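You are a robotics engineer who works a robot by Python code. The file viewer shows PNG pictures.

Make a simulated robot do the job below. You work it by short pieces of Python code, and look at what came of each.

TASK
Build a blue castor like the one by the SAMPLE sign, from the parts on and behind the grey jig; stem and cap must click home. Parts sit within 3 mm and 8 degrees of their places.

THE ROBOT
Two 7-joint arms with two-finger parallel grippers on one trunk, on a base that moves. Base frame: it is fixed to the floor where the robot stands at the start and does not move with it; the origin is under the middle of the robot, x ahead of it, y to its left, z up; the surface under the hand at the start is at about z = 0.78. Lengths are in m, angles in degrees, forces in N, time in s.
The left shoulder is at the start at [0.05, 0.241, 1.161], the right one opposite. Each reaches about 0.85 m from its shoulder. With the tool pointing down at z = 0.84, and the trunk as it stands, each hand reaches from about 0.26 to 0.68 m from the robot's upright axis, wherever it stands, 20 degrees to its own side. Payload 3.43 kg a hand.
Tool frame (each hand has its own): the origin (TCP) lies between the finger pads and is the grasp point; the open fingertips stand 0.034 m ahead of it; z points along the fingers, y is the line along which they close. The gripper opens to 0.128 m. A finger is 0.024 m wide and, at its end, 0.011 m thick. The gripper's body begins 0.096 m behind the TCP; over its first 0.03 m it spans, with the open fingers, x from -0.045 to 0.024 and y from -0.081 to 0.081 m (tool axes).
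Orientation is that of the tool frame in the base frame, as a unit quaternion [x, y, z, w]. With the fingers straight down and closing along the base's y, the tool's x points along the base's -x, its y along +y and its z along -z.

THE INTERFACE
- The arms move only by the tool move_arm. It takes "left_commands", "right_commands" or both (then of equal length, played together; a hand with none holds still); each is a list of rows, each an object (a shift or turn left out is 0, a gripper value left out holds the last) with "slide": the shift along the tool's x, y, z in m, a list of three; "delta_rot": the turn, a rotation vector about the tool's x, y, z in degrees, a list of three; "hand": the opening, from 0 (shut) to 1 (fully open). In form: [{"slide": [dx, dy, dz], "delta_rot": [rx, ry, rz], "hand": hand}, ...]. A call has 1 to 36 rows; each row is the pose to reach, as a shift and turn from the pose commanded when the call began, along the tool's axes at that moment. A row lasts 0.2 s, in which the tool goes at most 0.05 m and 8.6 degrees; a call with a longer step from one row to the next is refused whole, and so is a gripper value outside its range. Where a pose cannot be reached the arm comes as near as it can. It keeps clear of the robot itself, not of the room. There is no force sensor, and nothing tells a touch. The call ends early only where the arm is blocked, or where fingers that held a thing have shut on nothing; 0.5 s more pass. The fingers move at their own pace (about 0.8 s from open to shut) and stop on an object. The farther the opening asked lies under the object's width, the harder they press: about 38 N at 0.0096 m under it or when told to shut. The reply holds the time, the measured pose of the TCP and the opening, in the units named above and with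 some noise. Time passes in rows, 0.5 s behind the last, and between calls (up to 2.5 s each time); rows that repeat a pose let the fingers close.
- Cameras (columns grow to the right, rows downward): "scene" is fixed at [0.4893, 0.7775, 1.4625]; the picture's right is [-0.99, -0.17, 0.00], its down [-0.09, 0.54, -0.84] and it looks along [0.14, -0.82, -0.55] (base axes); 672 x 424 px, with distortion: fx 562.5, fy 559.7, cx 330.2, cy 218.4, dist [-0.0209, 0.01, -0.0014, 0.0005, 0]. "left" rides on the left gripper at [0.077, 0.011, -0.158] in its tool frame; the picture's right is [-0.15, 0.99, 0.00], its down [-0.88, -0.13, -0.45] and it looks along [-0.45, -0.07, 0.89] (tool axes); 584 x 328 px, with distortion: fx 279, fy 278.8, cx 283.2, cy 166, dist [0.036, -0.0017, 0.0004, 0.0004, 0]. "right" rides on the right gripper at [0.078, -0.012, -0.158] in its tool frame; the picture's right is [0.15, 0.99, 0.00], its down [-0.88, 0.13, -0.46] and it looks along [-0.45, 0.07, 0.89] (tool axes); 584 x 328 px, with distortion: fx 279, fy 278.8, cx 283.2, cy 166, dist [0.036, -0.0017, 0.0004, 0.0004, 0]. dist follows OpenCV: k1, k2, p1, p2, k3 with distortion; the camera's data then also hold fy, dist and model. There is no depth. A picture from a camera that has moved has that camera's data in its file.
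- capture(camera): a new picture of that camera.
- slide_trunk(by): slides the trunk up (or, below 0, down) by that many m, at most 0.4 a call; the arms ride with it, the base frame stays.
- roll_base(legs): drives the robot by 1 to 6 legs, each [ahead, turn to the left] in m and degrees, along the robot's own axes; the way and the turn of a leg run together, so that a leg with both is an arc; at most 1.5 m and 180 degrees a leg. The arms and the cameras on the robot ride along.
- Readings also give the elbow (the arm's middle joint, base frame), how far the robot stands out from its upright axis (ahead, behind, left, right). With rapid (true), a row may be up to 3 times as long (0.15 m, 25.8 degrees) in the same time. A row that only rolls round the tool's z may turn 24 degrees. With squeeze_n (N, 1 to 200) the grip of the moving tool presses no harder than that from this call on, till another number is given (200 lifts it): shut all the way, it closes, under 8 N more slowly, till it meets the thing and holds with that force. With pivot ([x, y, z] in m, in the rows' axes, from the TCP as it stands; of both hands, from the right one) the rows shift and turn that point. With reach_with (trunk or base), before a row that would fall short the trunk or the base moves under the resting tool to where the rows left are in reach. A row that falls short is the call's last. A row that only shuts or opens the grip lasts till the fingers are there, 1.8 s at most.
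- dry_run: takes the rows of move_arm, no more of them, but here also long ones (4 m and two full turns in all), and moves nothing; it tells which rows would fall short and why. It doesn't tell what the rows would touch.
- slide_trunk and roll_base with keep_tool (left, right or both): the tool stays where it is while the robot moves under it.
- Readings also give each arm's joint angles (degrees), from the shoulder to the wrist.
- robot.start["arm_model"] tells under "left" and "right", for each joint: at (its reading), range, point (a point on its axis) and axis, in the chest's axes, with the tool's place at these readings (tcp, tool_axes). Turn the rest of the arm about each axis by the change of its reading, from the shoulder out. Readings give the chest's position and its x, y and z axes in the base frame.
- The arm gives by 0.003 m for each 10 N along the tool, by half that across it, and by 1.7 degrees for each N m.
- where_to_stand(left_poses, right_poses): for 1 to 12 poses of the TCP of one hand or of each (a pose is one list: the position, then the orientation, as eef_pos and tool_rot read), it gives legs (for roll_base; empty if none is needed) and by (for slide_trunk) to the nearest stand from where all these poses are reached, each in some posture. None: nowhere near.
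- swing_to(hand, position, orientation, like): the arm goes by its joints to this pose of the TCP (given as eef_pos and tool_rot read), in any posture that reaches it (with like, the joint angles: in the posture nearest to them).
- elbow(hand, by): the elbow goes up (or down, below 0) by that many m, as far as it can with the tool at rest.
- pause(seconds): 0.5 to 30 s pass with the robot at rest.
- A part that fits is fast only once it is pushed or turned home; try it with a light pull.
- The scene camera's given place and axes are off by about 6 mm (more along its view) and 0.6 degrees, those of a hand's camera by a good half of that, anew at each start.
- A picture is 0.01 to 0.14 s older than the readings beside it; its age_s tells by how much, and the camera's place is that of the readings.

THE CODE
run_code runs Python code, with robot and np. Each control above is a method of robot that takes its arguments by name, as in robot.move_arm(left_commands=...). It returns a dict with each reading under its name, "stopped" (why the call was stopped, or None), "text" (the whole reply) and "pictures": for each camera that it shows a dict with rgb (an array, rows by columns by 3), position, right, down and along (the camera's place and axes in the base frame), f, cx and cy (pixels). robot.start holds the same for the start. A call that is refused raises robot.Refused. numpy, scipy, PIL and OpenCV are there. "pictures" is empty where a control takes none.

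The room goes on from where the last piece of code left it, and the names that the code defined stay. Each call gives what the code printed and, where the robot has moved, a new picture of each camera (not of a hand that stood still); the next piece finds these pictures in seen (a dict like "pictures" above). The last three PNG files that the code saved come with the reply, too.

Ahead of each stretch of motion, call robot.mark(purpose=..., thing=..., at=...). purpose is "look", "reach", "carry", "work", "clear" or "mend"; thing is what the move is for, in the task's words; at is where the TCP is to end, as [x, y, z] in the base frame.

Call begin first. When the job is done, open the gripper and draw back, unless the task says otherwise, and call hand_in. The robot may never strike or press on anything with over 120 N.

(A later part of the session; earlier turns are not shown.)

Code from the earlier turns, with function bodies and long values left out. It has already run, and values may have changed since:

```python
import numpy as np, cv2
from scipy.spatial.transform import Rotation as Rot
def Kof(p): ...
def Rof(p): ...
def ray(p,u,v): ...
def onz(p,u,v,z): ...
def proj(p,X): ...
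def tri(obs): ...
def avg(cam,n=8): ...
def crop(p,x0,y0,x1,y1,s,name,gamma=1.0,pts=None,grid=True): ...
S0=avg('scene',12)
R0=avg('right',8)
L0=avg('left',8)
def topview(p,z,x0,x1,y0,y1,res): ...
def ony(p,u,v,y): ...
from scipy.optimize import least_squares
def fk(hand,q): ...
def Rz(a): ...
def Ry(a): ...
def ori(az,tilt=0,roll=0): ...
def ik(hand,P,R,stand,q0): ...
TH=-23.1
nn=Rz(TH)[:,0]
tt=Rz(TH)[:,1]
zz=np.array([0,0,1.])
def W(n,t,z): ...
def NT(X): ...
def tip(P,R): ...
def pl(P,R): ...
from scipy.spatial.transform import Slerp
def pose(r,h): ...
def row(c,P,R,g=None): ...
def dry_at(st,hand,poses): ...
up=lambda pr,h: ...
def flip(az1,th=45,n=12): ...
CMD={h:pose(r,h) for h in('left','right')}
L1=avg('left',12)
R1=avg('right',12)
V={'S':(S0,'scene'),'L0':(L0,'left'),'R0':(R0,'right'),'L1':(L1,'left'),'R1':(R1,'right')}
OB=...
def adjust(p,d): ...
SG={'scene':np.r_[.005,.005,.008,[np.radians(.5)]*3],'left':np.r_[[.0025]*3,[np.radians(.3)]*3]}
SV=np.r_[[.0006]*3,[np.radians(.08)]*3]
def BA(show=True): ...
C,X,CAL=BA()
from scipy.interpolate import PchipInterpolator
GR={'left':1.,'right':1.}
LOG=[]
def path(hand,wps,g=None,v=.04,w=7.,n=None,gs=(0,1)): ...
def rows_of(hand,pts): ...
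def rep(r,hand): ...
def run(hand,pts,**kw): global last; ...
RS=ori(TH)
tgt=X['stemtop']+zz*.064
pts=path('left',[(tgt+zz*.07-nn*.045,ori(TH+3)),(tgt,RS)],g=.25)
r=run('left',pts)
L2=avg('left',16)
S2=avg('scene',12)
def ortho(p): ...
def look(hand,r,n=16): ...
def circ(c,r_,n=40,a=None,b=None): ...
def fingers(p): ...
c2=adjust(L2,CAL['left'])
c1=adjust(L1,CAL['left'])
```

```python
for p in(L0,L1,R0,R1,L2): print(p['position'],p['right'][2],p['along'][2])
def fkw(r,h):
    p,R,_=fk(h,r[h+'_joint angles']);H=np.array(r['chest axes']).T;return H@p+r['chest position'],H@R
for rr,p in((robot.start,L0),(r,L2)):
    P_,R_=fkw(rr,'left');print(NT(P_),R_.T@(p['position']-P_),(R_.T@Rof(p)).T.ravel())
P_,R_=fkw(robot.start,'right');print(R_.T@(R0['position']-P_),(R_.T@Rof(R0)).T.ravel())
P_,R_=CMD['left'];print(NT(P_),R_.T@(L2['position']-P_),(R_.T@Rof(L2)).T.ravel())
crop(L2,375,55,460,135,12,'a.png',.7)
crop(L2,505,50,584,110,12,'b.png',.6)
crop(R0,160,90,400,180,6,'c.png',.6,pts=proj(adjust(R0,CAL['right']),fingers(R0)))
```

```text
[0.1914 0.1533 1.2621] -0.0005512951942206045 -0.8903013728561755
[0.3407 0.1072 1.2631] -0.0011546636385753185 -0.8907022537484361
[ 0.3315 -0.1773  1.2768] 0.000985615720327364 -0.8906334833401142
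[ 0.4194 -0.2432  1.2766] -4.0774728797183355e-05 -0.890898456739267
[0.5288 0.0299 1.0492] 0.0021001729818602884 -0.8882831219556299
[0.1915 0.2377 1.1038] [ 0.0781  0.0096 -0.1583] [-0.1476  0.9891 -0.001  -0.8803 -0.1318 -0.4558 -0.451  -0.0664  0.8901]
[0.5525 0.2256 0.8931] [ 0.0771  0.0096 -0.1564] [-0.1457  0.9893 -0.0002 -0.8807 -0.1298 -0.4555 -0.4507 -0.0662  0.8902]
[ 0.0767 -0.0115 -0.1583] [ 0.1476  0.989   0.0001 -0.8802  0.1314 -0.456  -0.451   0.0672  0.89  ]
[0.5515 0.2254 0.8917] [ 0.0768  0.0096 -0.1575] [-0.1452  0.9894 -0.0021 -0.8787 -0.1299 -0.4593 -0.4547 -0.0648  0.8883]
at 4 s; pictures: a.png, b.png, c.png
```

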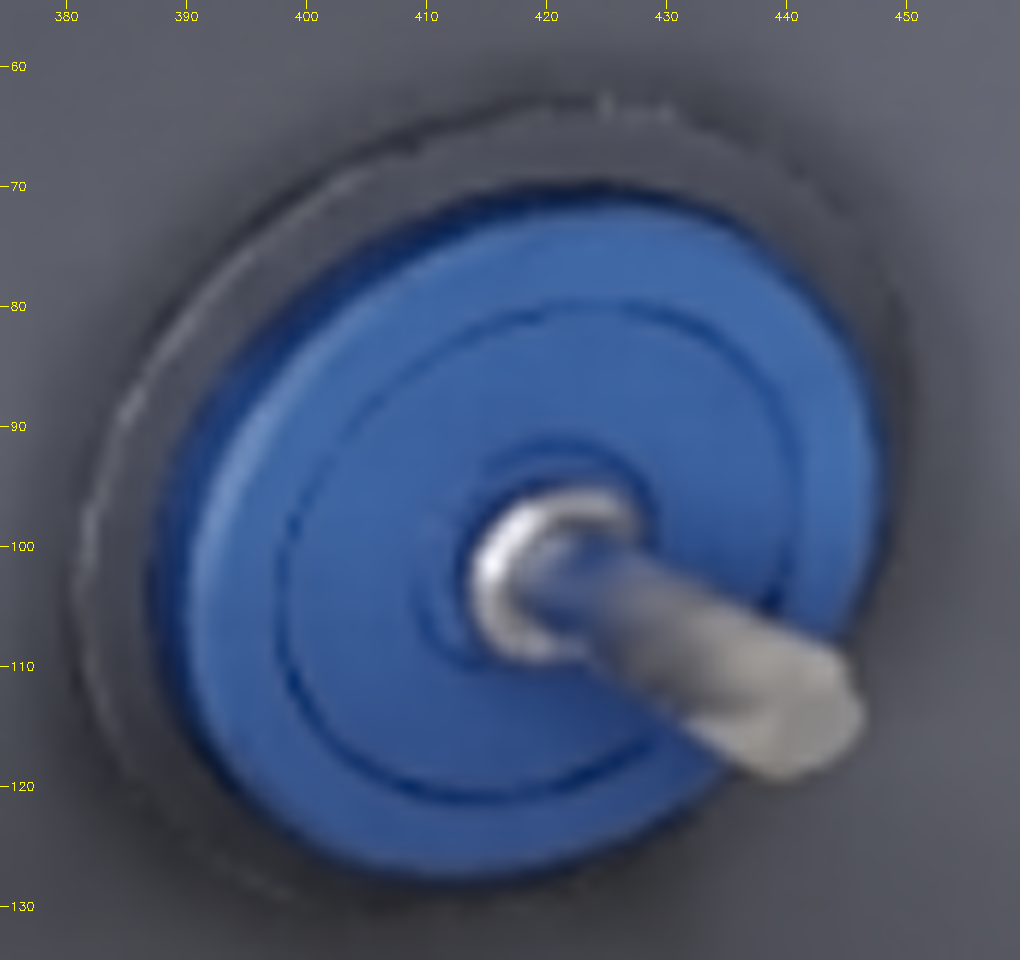

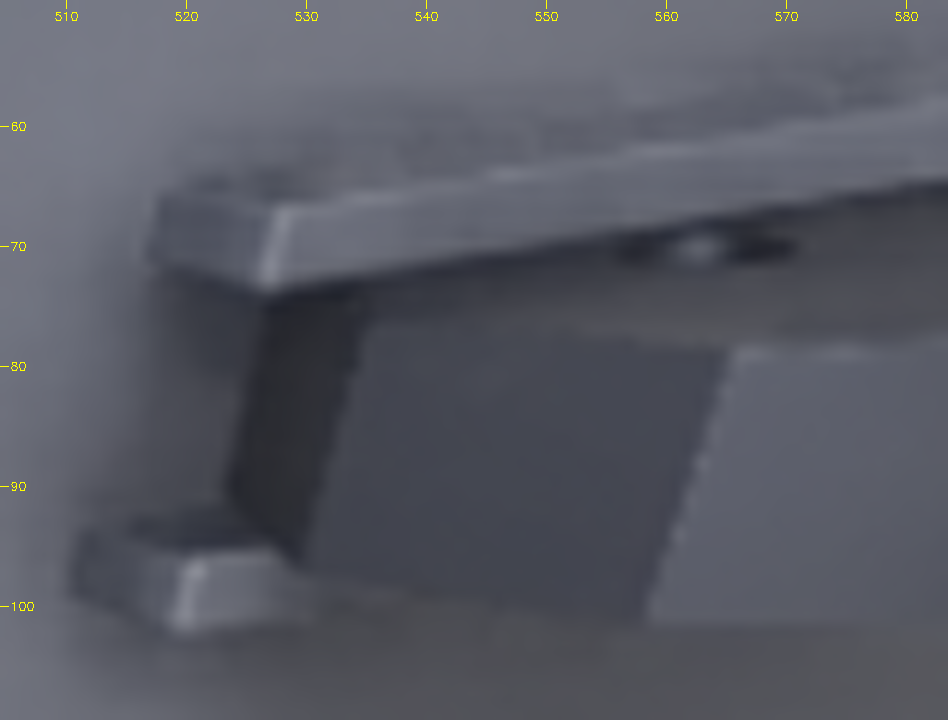

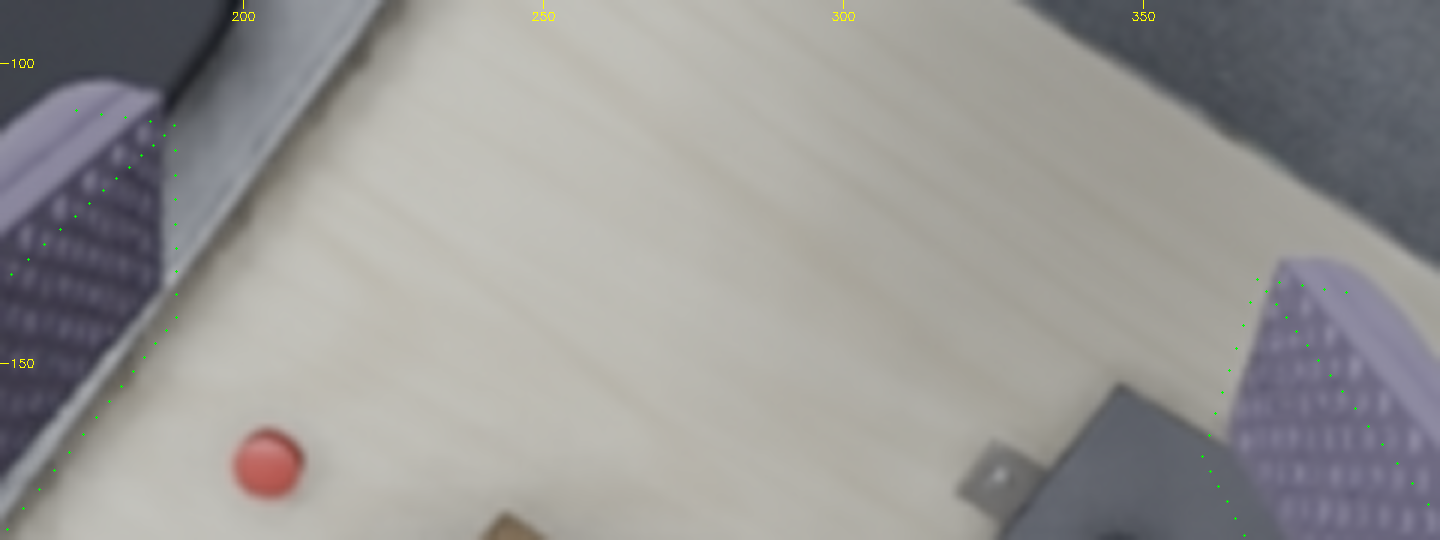

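```python
def orth(M):
    U_,_,Vt=np.linalg.svd(M);return U_@Vt
MNT={'left':(np.array([.0771,.0106,-.158]),orth(np.array([[-.1473,.9891,-.0005],[-.8802,-.1311,-.4561],[-.4512,-.0667,.8899]]).T)),
     'right':(np.array([.0776,-.0117,-.158]),orth(np.array([[.1473,.9891,.0001],[-.8802,.1311,-.456],[-.451,.0672,.89]]).T))}
def fuse(p,hand,r=None):
    m=MNT[hand];R1_=Rof(p)@m[1].T;Rs=[R1_,p['tool'][1]];Ps=[p['tool'][0]]
    w=[1,1]
    if r is not None:
        a,b=fkw(r,hand);Rs.append(b)
    R_=Rot.from_matrix(Rs).mean().as_matrix()
    Ps.append(p['position']-R_@m[0]); p['T']=(np.mean(Ps,0),R_); p['hand']=hand
def camof(p,T,cal):
    m=MNT[p['hand']];q=dict(p);Rn=T[1]@m[1];q['position']=T[0]+T[1]@m[0];q['right'],q['down'],q['along']=Rn.T
    q=adjust(q,cal);q['tool']=T;return q
R1['tool']=(np.array([0.4974,-0.2465,1.1196]),Rot.from_quat([0.087,0.996,0,0]).as_matrix());R1['w']=.1279
fuse(L0,'left',robot.start);fuse(R0,'right',robot.start);fuse(L1,'left');fuse(R1,'right');fuse(L2,'left',r)
def look(hand,r,n=16):
    p=ortho(avg(hand,n));p['tool']=pose(r,hand);p['w']=r[hand+'_gripper_width'];p['cmd']=CMD[hand];fuse(p,hand,r);return p
V['L2']=(L2,'left')
OB['L2']=dict(C=(246.8,67.8),stemtop=(292.6,128.9),collar=(292.0,120.7),axtop=(441,114.2),wh=(419.4,100.4),b4=(565.3,78.2),b4f=(558.3,101.3),b5=(535.2,75.5),ah=(563.3,70.1))
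FO={'left':[((1,-1),.1282,(201,137.8)),((-1,-1),.1282,(209,164.8)),((1,1),.1282,(376.7,113.3)),((-1,1),.1282,(376.7,143)),((1,-1),.0318,(264.5,129.3)),((1,1),.0318,(309.3,122.8))],
    'right':[((1,-1),.128,(186.3,105)),((-1,-1),.128,(186.8,136)),((1,1),.128,(372.7,132.3)),((-1,1),.128,(364,161))]}
EXTRA=[]
def BA(show=True,only=None):
    cnt={}
    for v in OB:
        for k in OB[v]: cnt[k]=cnt.get(k,0)+1
    names=[k for k in cnt if cnt[k]>1]; vs=list(OB); cams=['scene','left','right']
    X0=np.array([tri([(V[v][0],*OB[v][k][:2]) for v in vs if k in OB[v]])[0] for k in names]);nv=len(vs)
    def un(x):
        c=x[:18].reshape(3,6);d=x[18:18+6*nv].reshape(-1,6);X=X0+x[21+6*nv:].reshape(-1,3)*.001;fg=x[18+6*nv:21+6*nv]
        cal={k:c[i]*SG[k] for i,k in enumerate(cams)};C={}
        for i,v in enumerate(vs):
            p,k=V[v]
            C[v]=adjust(p,cal[k]) if k=='scene' else camof(p,(p['T'][0]+d[i,:3]*.00045,Rot.from_rotvec(d[i,3:]*np.radians(.05)).as_matrix()@p['T'][1]),cal[k])
        return C,dict(zip(names,X)),cal,c,d,fg
    def f(x):
        C,X,cal,c,d,fg=un(x);res=[c.ravel(),d.ravel(),fg]
        for v in vs:
            ks=[k for k in OB[v] if k in X]
            res.append(((proj(C[v],[X[k] for k in ks])-np.array([OB[v][k][:2] for k in ks]))/np.array([[OB[v][k][2] if len(OB[v][k])>2 else .4] for k in ks])).ravel())
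        res.append(np.array([X[k][2]-X['C'][2] for k in 'ABD'])/.0001)
        res.append((X['stemtop']-X['collar'])[:2]/.0003);res.append((X['axtop']-X['wh'])[:2]/.0002)
        for e in EXTRA: res.append(np.atleast_1d(e(X,C)))
        for h,p in(('left',L0),('right',R0)):
            q=camof(p,(np.zeros(3),np.eye(3)),cal[h])
            res.append(((proj(q,[[s[0]*(.012+fg[0]*.0005),s[1]*(w/2+fg[1]*.0007),.034+fg[2]*.0005] for s,w,_ in FO[h]])-[o[2] for o in FO[h]])/.6).ravel())
        return np.concatenate(res)
    s=least_squares(f,np.zeros(21+6*nv+X0.size),loss='soft_l1',f_scale=2)
    C,X,cal,c,d,fg=un(s.x)
    if show:
        for k in cams: print(k,cal[k][:3]*1000,np.degrees(cal[k][3:]))
        print('fing',fg,s.fun[-20:].round(1))
        for i,v in enumerate(vs): print(v,d[i].round(1),NT(C[v]['tool'][0]) if v[0]!='S' else '')
        for k in names:
            if only is None or k in only: print(k,NT(X[k]),{v:tuple(np.round(proj(C[v],X[k])[0]-OB[v][k][:2],1).tolist()) for v in vs if k in OB[v]})
    return C,X,cal
C,X,CAL=BA()
```

```text
scene [-3.7012  1.7797 -1.7709] [ 0.1473 -0.2282 -0.0812]
left [-2.9996  0.2915 -2.668 ] [-0.1574 -0.1256 -0.1856]
right [2.197  4.4073 9.0049] [-0.0747  0.1842 -0.1227]
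fing [-1.2019  0.8206 -0.0344] [-0.4  0.2 -0.1  0.2  0.5  0.1  0.  -0.4  0.1 -0.3  0.   0.2  0.4 -0.2
  0.   0.7  0.  -0.2 -0.8 -0.1]
S [ 0. -0. -0.  0. -0.  0.] 
L0 [ 0.1  0.3 -0.1  0.2 -0.   0.2] [0.1914 0.2363 1.1037]
R0 [-0.5 -0.4 -0.2 -0.3  0.4 -0.1] [0.4409 0.0074 1.1191]
L1 [-0.1 -0.1  0.1 -0.1 -0.   0. ] [0.3485 0.2392 1.1046]
R1 [ 0.6  0.7  0.3  0.3 -0.4  0.1] [ 0.5542 -0.0305  1.1192]
L2 [-0.1 -0.6 -0.1 -0.2  0.1 -0.2] [0.5519 0.2246 0.892 ]
A [0.6022 0.513  0.7862] {'S': (0.1, 0.1), 'R1': (-0.0, 0.1)}
B [0.5042 0.5113 0.7862] {'S': (-0.2, 0.1), 'R1': (-0.1, -0.3)}
C [0.5057 0.1936 0.7862] {'S': (-0.2, -0.3), 'L0': (0.3, 0.0), 'R0': (0.2, -0.1), 'L1': (-0.4, 0.1), 'R1': (0.3, 0.3), 'L2': (-0.1, -0.1)}
D [0.6029 0.1941 0.7862] {'S': (0.3, 0.2), 'R0': (-0.3, 0.1), 'L1': (0.3, 0.1)}
stemtop [0.5548 0.2281 0.8266] {'S': (-0.0, -0.5), 'R0': (0.0, -0.2), 'L1': (0.1, -0.3), 'R1': (-0.1, 0.1), 'L2': (0.1, -0.1)}
collar [0.5547 0.2281 0.8059] {'S': (0.0, 0.2), 'L1': (-0.1, 0.0), 'L2': (0.0, 0.2)}
axtop [0.5545 0.3429 0.8405] {'S': (0.1, 0.6), 'L1': (-0.1, -0.0), 'R1': (0.4, 0.3), 'L2': (0.2, -0.3)}
wh [0.5543 0.343  0.8004] {'S': (0.1, -0.2), 'L1': (0.0, 0.1), 'R1': (-0.1, 0.5), 'L2': (-0.5, 0.2)}
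hole [0.5539 0.474  0.8396] {'S': (0.2, 0.1), 'L1': (0.1, -0.1), 'R1': (-0.1, 0.3)}
dot [0.5452 0.4762 0.83  ] {'S': (0.1, 0.1), 'L1': (-0.0, 0.1)}
cap [ 0.6725 -0.0263  0.7884] {'S': (-0.0, -0.0), 'R0': (-0.2, -0.1), 'R1': (0.2, 0.1)}
b1 [0.5621 0.4849 0.8392] {'S': (0.2, 0.1), 'L1': (0.1, 0.3), 'R1': (-0.1, -0.0)}
b2 [0.5448 0.4845 0.8395] {'S': (-0.2, -0.3), 'L1': (0.3, -0.1), 'R1': (-0.1, -0.4)}
b4 [0.5459 0.4383 0.8257] {'S': (0.1, -0.1), 'L1': (0.6, -0.4), 'R1': (0.4, -0.5), 'L2': (-0.1, 0.5)}
b4f [0.5633 0.4385 0.8259] {'S': (0.1, 0.1), 'L1': (-0.0, 0.3), 'R1': (0.0, 0.1), 'L2': (-0.0, -0.1)}
b5 [0.5457 0.4319 0.8066] {'S': (-0.2, -0.1), 'L1': (-0.9, -1.2), 'R1': (0.0, -0.1), 'L2': (0.2, 0.2)}
ah [0.5451 0.4544 0.804 ] {'S': (-0.3, -0.0), 'L1': (-0.4, 0.6), 'L2': (-0.0, -0.4)}
at 4 s; pictures: none, as the robot has not moved
```

```python
tgt=W(.5545,.2287,.8408)
robot.mark(purpose='reach',thing='stem',at=tgt.tolist())
r=run('left',path('left',[(tgt+zz*.025,RS),(tgt,RS)],g=.19,v=.025))
L3=look('left',r);S3=avg('scene',12)
c3=camof(L3,L3['T'],CAL['left']);print(NT(L3['T'][0]))
crop(L3,215,55,355,190,8,'a.png',.6,pts=proj(c3,np.vstack([circ(X['stemtop'],.0055,16),circ(X['collar'],.009,24),[X['C']]])))
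crop(S3,310,240,390,310,12,'c.png',.6)
crop(L3,395,65,510,165,10,'b.png',.6,pts=proj(c3,np.vstack([circ(X['axtop'],.004,12),circ(X['wh'],.0185,24)])))
```

```text
t 5.4 stop None NT [0.5545 0.2273 0.8404] err mm [-0.0081 -1.4301 -0.4   ] rot [ 0.11  0.02 -0.08] w 0.025 q [83.7, 24.7, -96.9, 92.0, -96.2, 80.8, -124.9] chest [0.126, -0.0106, 1.1629]
[0.5542 0.2272 0.84  ]
at 5 s; pictures: scene, left, a.png, c.png, b.png
```

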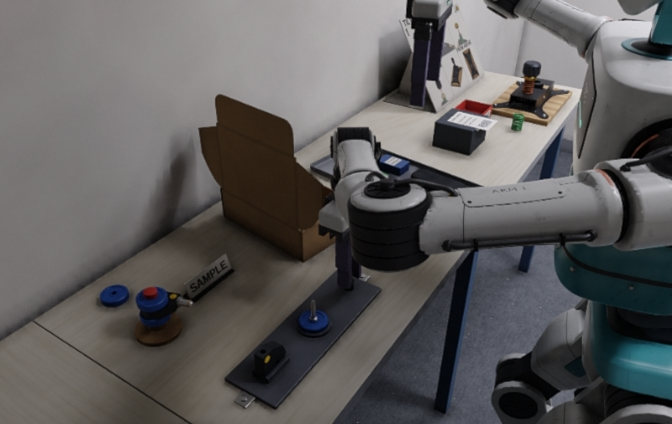

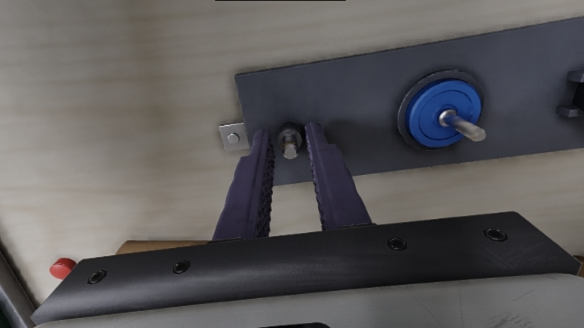

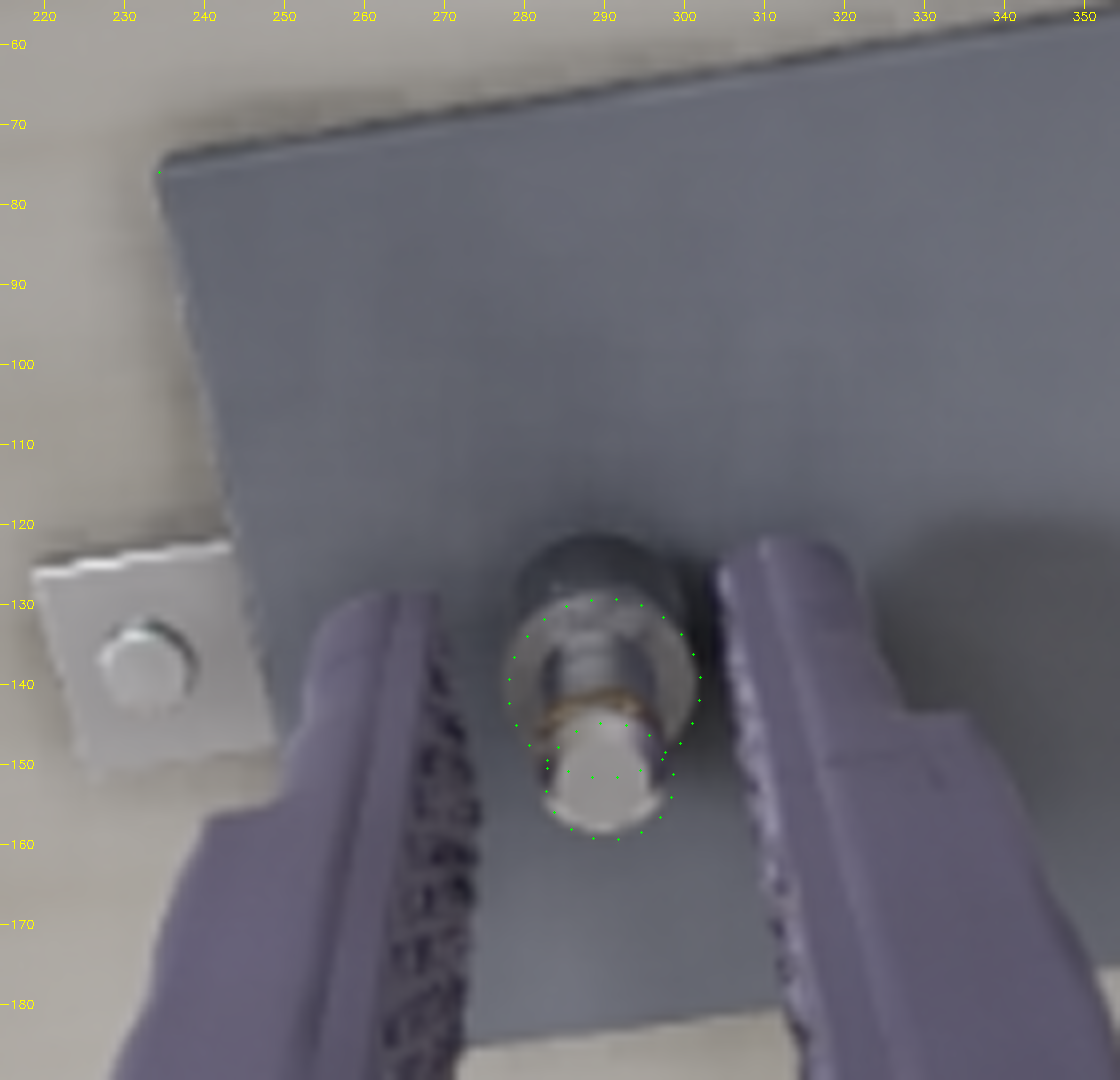

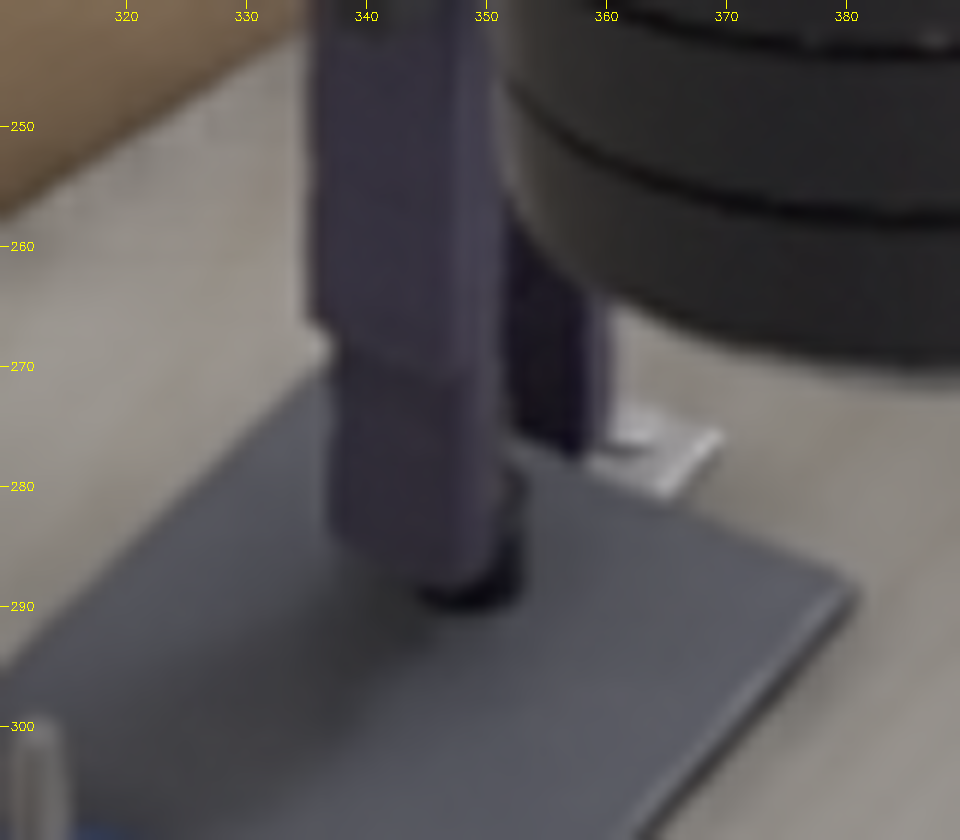

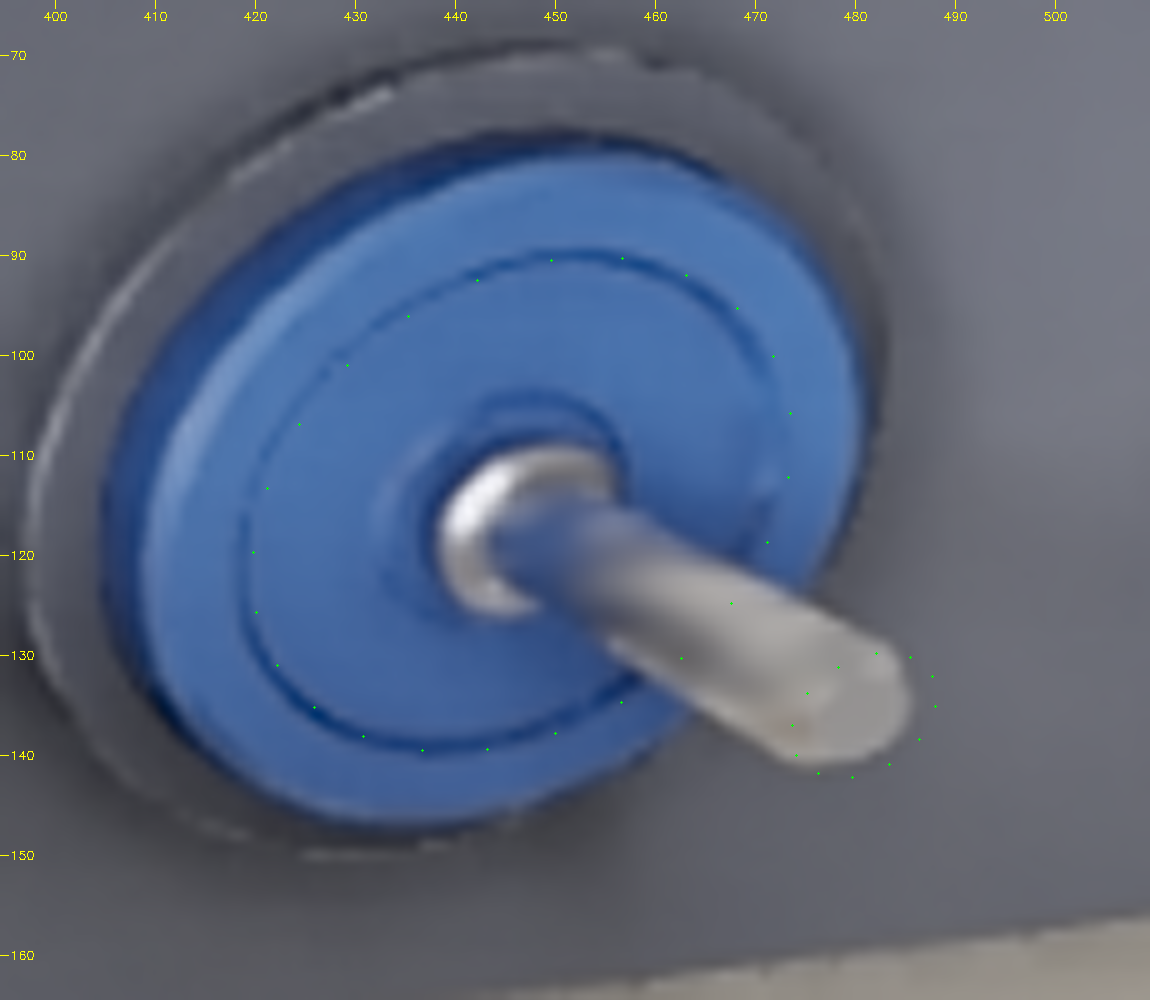

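```python
V['L3']=(L3,'left')
OB['L3']=dict(C=(234,75.5),stemtop=(290.1,151.6),collar=(289.6,139.9),axtop=(480.2,135.6),wh=(446,114.7),scr=(232.7,138.3))
OB['L2']['scr']=(244.6,121.8);OB['L1']['scr']=(248.3,179.3,.7)
C,X,CAL=BA(only=['stemtop','collar','axtop','wh','hole'])
off=NT(X['collar']-C['L3']['tool'][0]);print(off)
tgt=CMD['left'][0]+tt*off[1]+zz*max(0,off[2]+.0353)
robot.mark(purpose='reach',thing='stem',at=tgt.tolist())
r=run('left',[(tgt,RS,.19),(tgt,RS,0)])
L4=look('left',r)
crop(L4,215,55,355,190,8,'a.png',.6)
```

```text
scene [-3.2496  1.7736 -1.2269] [ 0.1405 -0.2369 -0.0956]
left [-2.8306  0.4172 -2.6527] [-0.1241 -0.1675 -0.2026]
right [2.2203 4.5304 9.0454] [-0.0368  0.1804 -0.1376]
fing [-1.211   0.8153 -0.0337] [-0.4  0.2 -0.1  0.1  0.5  0.1  0.  -0.4  0.1 -0.3 -0.   0.2  0.4 -0.3
  0.   0.7  0.  -0.1 -0.8 -0. ]
S [ 0.  0. -0. -0.  0. -0.] 
L0 [ 0.1  0.4 -0.1  0.2 -0.   0.2] [0.1914 0.2363 1.1037]
R0 [-0.5 -0.4 -0.2 -0.3  0.4 -0.1] [0.4409 0.0074 1.1191]
L1 [-0.2 -0.1  0.1 -0.1  0.   0.1] [0.3484 0.2392 1.1045]
R1 [ 0.6  0.8  0.3  0.3 -0.3  0.2] [ 0.5542 -0.0305  1.1192]
L2 [-0.7 -0.7 -0.3 -0.2  0.2 -0.2] [0.5517 0.2244 0.8919]
L3 [ 0.7 -0.   0.2 -0.1 -0.2 -0. ] [0.5545 0.2273 0.84  ]
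stemtop [0.5545 0.2279 0.8266] {'S': (0.0, -0.5), 'R0': (0.1, -0.2), 'L1': (0.1, -0.3), 'R1': (-0.1, 0.1), 'L2': (0.1, -0.1), 'L3': (0.0, -0.0)}
collar [0.5544 0.2279 0.8057] {'S': (0.1, 0.3), 'L1': (-0.0, -0.0), 'L2': (0.0, 0.2), 'L3': (-0.0, 0.1)}
axtop [0.5542 0.3426 0.8406] {'S': (0.1, 0.5), 'L1': (-0.1, -0.0), 'R1': (0.4, 0.3), 'L2': (0.1, -0.2), 'L3': (0.1, -0.3)}
wh [0.554  0.3429 0.8003] {'S': (0.2, -0.1), 'L1': (0.1, 0.0), 'R1': (-0.1, 0.4), 'L2': (-0.4, 0.1), 'L3': (-0.2, 0.4)}
hole [0.5536 0.4737 0.8395] {'S': (0.2, 0.0), 'L1': (0.1, -0.1), 'R1': (-0.1, 0.3)}
[-0.0001  0.0006 -0.0343]
t 6.3 stop None NT [0.5557 0.2289 0.8422] err mm [ 1.1633 -0.4046  0.429 ] rot [ 0.    0.   -0.08] w 0.0095 q [83.8, 24.9, -96.8, 92.1, -96.1, 80.9, -125.1] chest [0.1259, -0.0106, 1.1629]
at 6 s; pictures: scene, left, a.png
```

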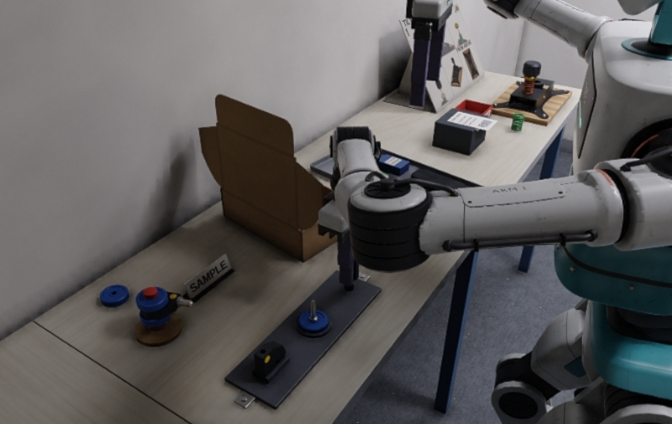

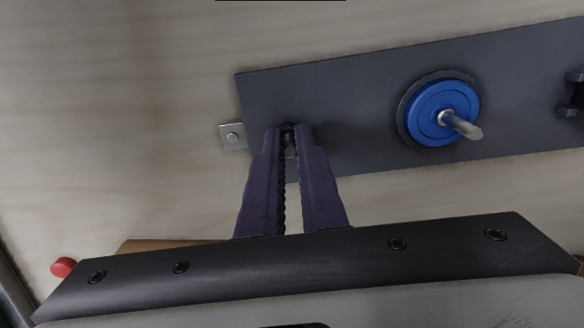

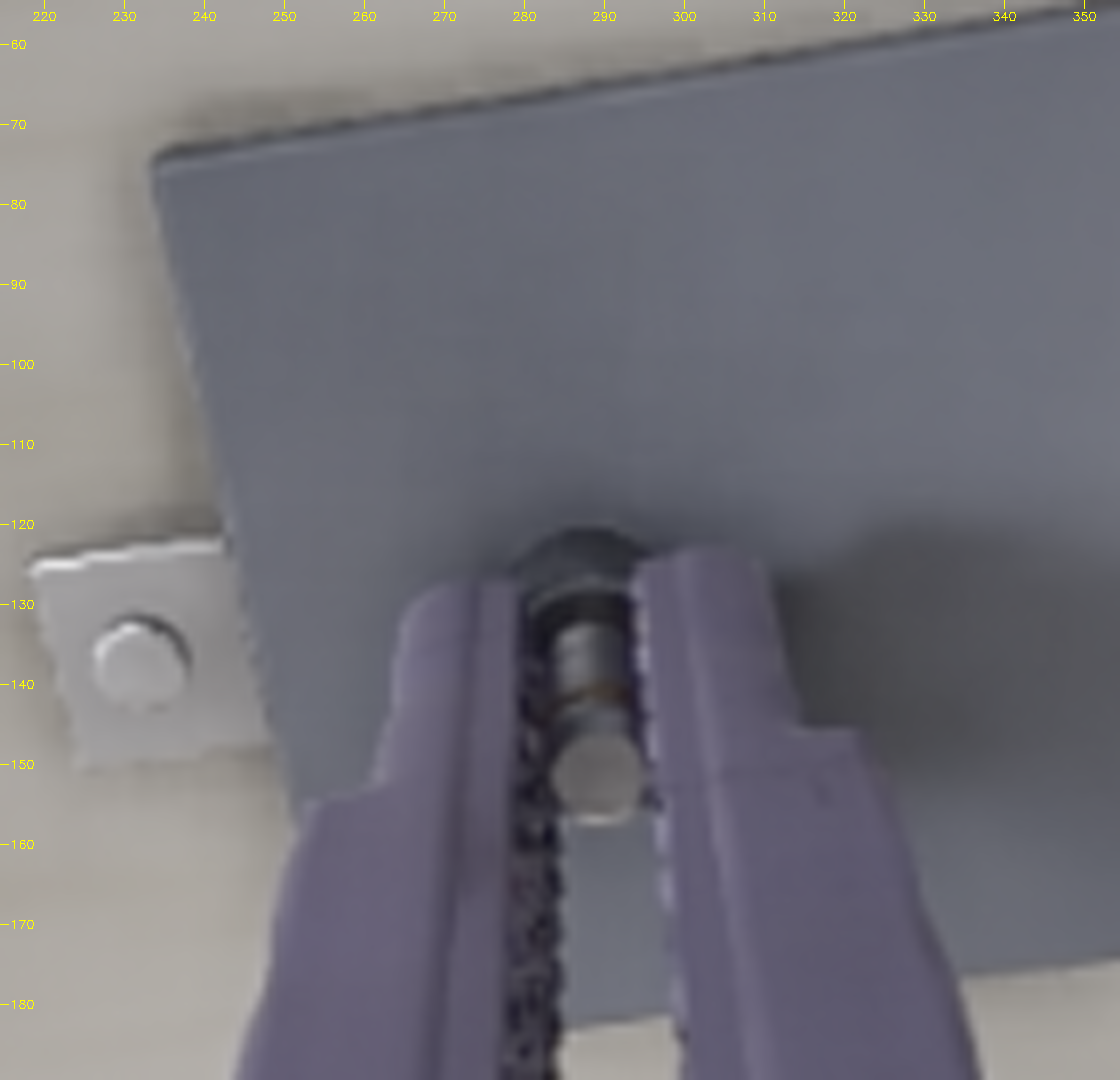

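```python
p0=CMD['left'][0].copy(); PICK=p0.copy()
d=X['hole']-X['collar'];d[2]=0
tgt=p0+d+zz*.066
pts=path('left',[(p0+zz*.035,RS),(p0+zz*.075+tt*.04,RS),(p0+zz*.085+tt*.13,RS),(tgt+zz*.012-tt*.02,RS),(tgt,RS)],v=.036)
print(len(pts),robot.dry_run(left_commands=rows_of('left',pts))['text'])
robot.mark(purpose='carry',thing='stem',at=tgt.tolist())
r=run('left',pts)
L5=look('left',r);S5=avg('scene',16)
c5=camof(L5,L5['T'],CAL['left']);print(NT(L5['T'][0]))
crop(L5,215,55,355,190,8,'a.png',.6,pts=proj(c5,np.vstack([circ(X['hole'],.0045,16),[X[k] for k in('A','B','b1','b2','b4','b4f','b5','ah','dot')]])))
crop(S5,230,305,305,385,13,'c.png',.5)
crop(L5,0,0,584,328,2,'b.png',.7)
```

```text
11 every row is in reach
t 9.1 stop None NT [0.5548 0.4752 0.9088] err mm [1.0395 0.0436 1.029 ] rot [ 0.11  0.02 -0.08] w 0.0095 q [90.1, 51.5, -92.9, 84.1, -89.8, 87.3, -160.5] chest [0.1251, -0.013, 1.1591]
[0.5551 0.4753 0.9087]
at 9 s; pictures: scene, left, a.png, c.png, b.png
```

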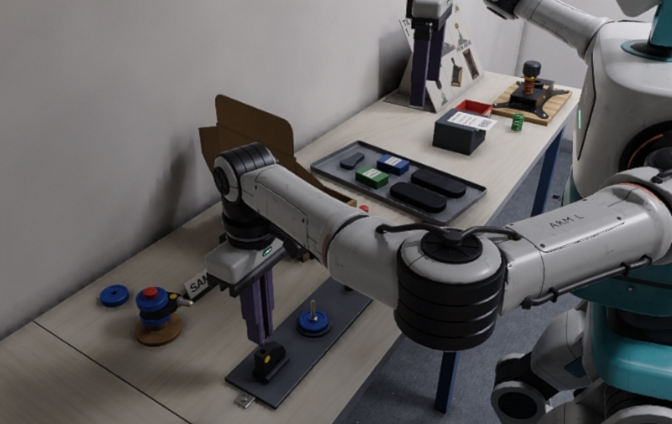

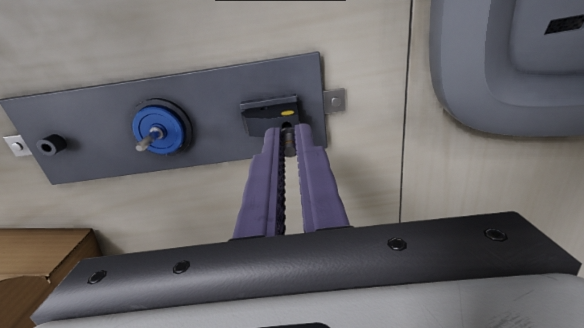

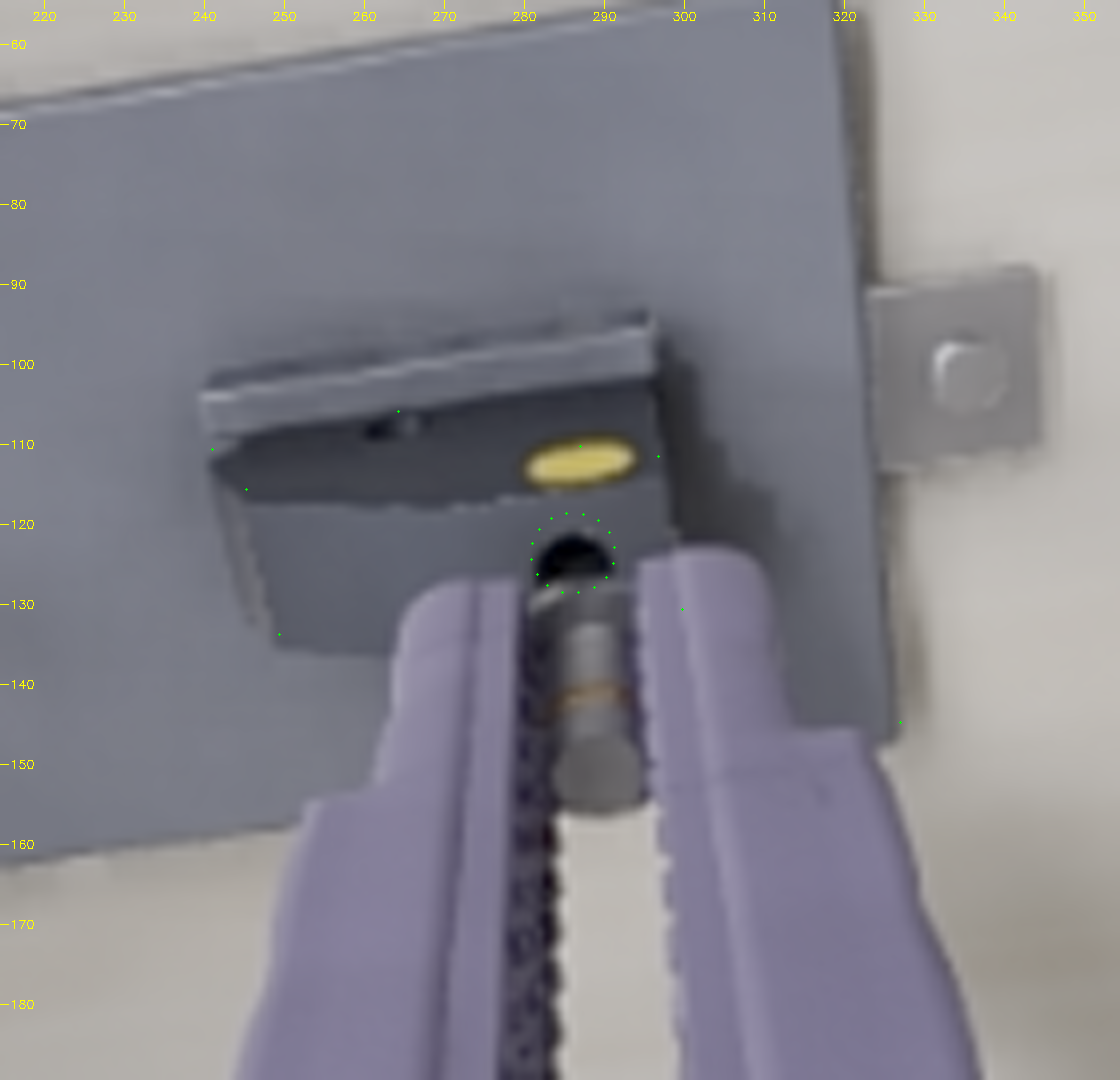

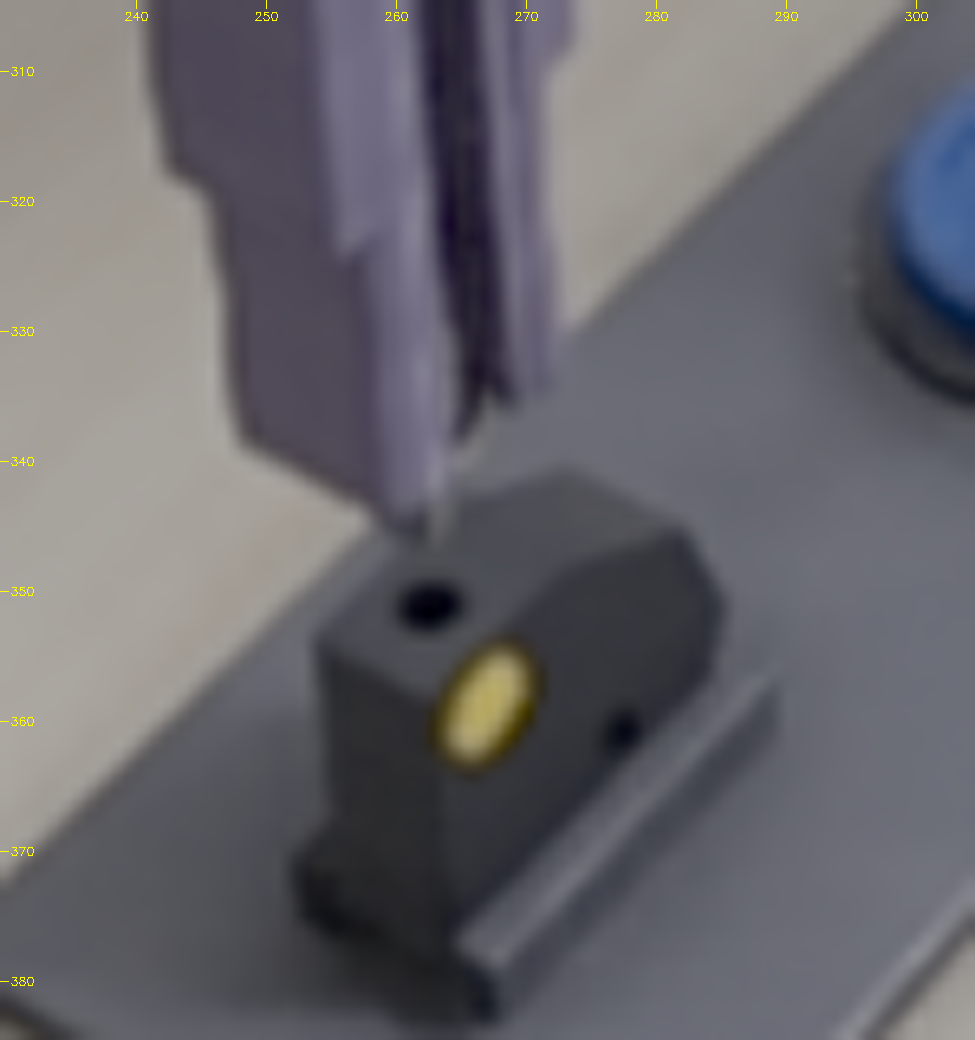

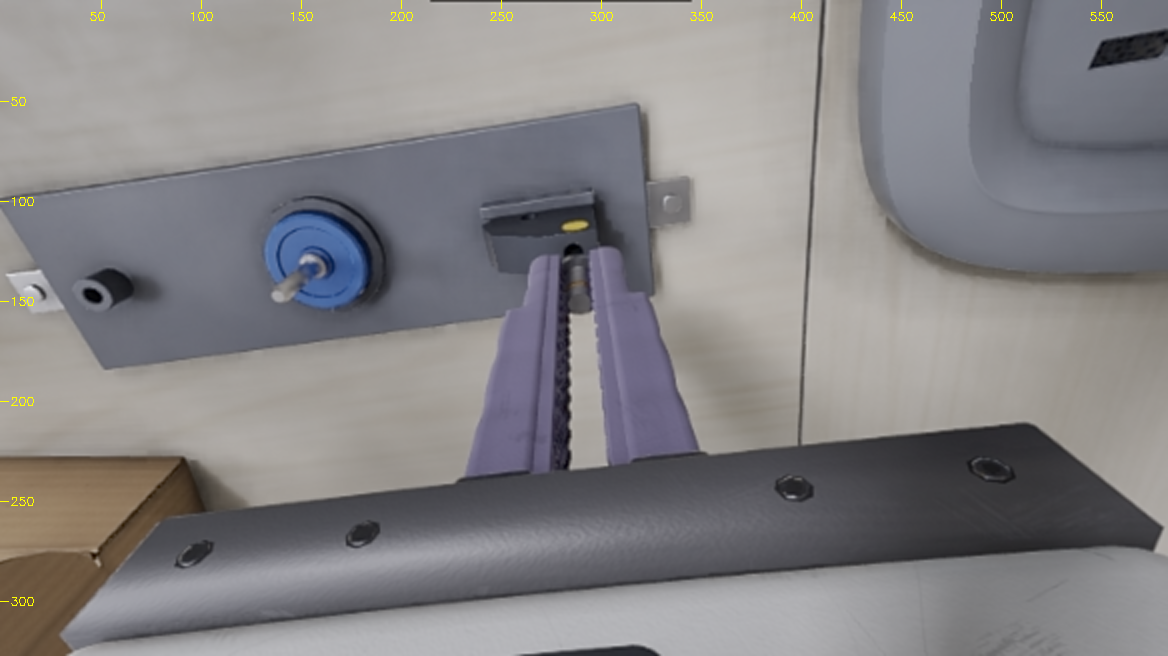

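```python
crop(L5,0,90,200,190,7,'a.png',.7,pts=proj(c5,[X[k] for k in('D','scr','axtop','wh')]))
crop(L5,265,100,315,165,18,'b.png',.55)
crop(L5,300,40,350,70,12,'c.png',.7,pts=proj(c5,[X['B']]))
```

```text
at 9 s; pictures: a.png, b.png, c.png
```

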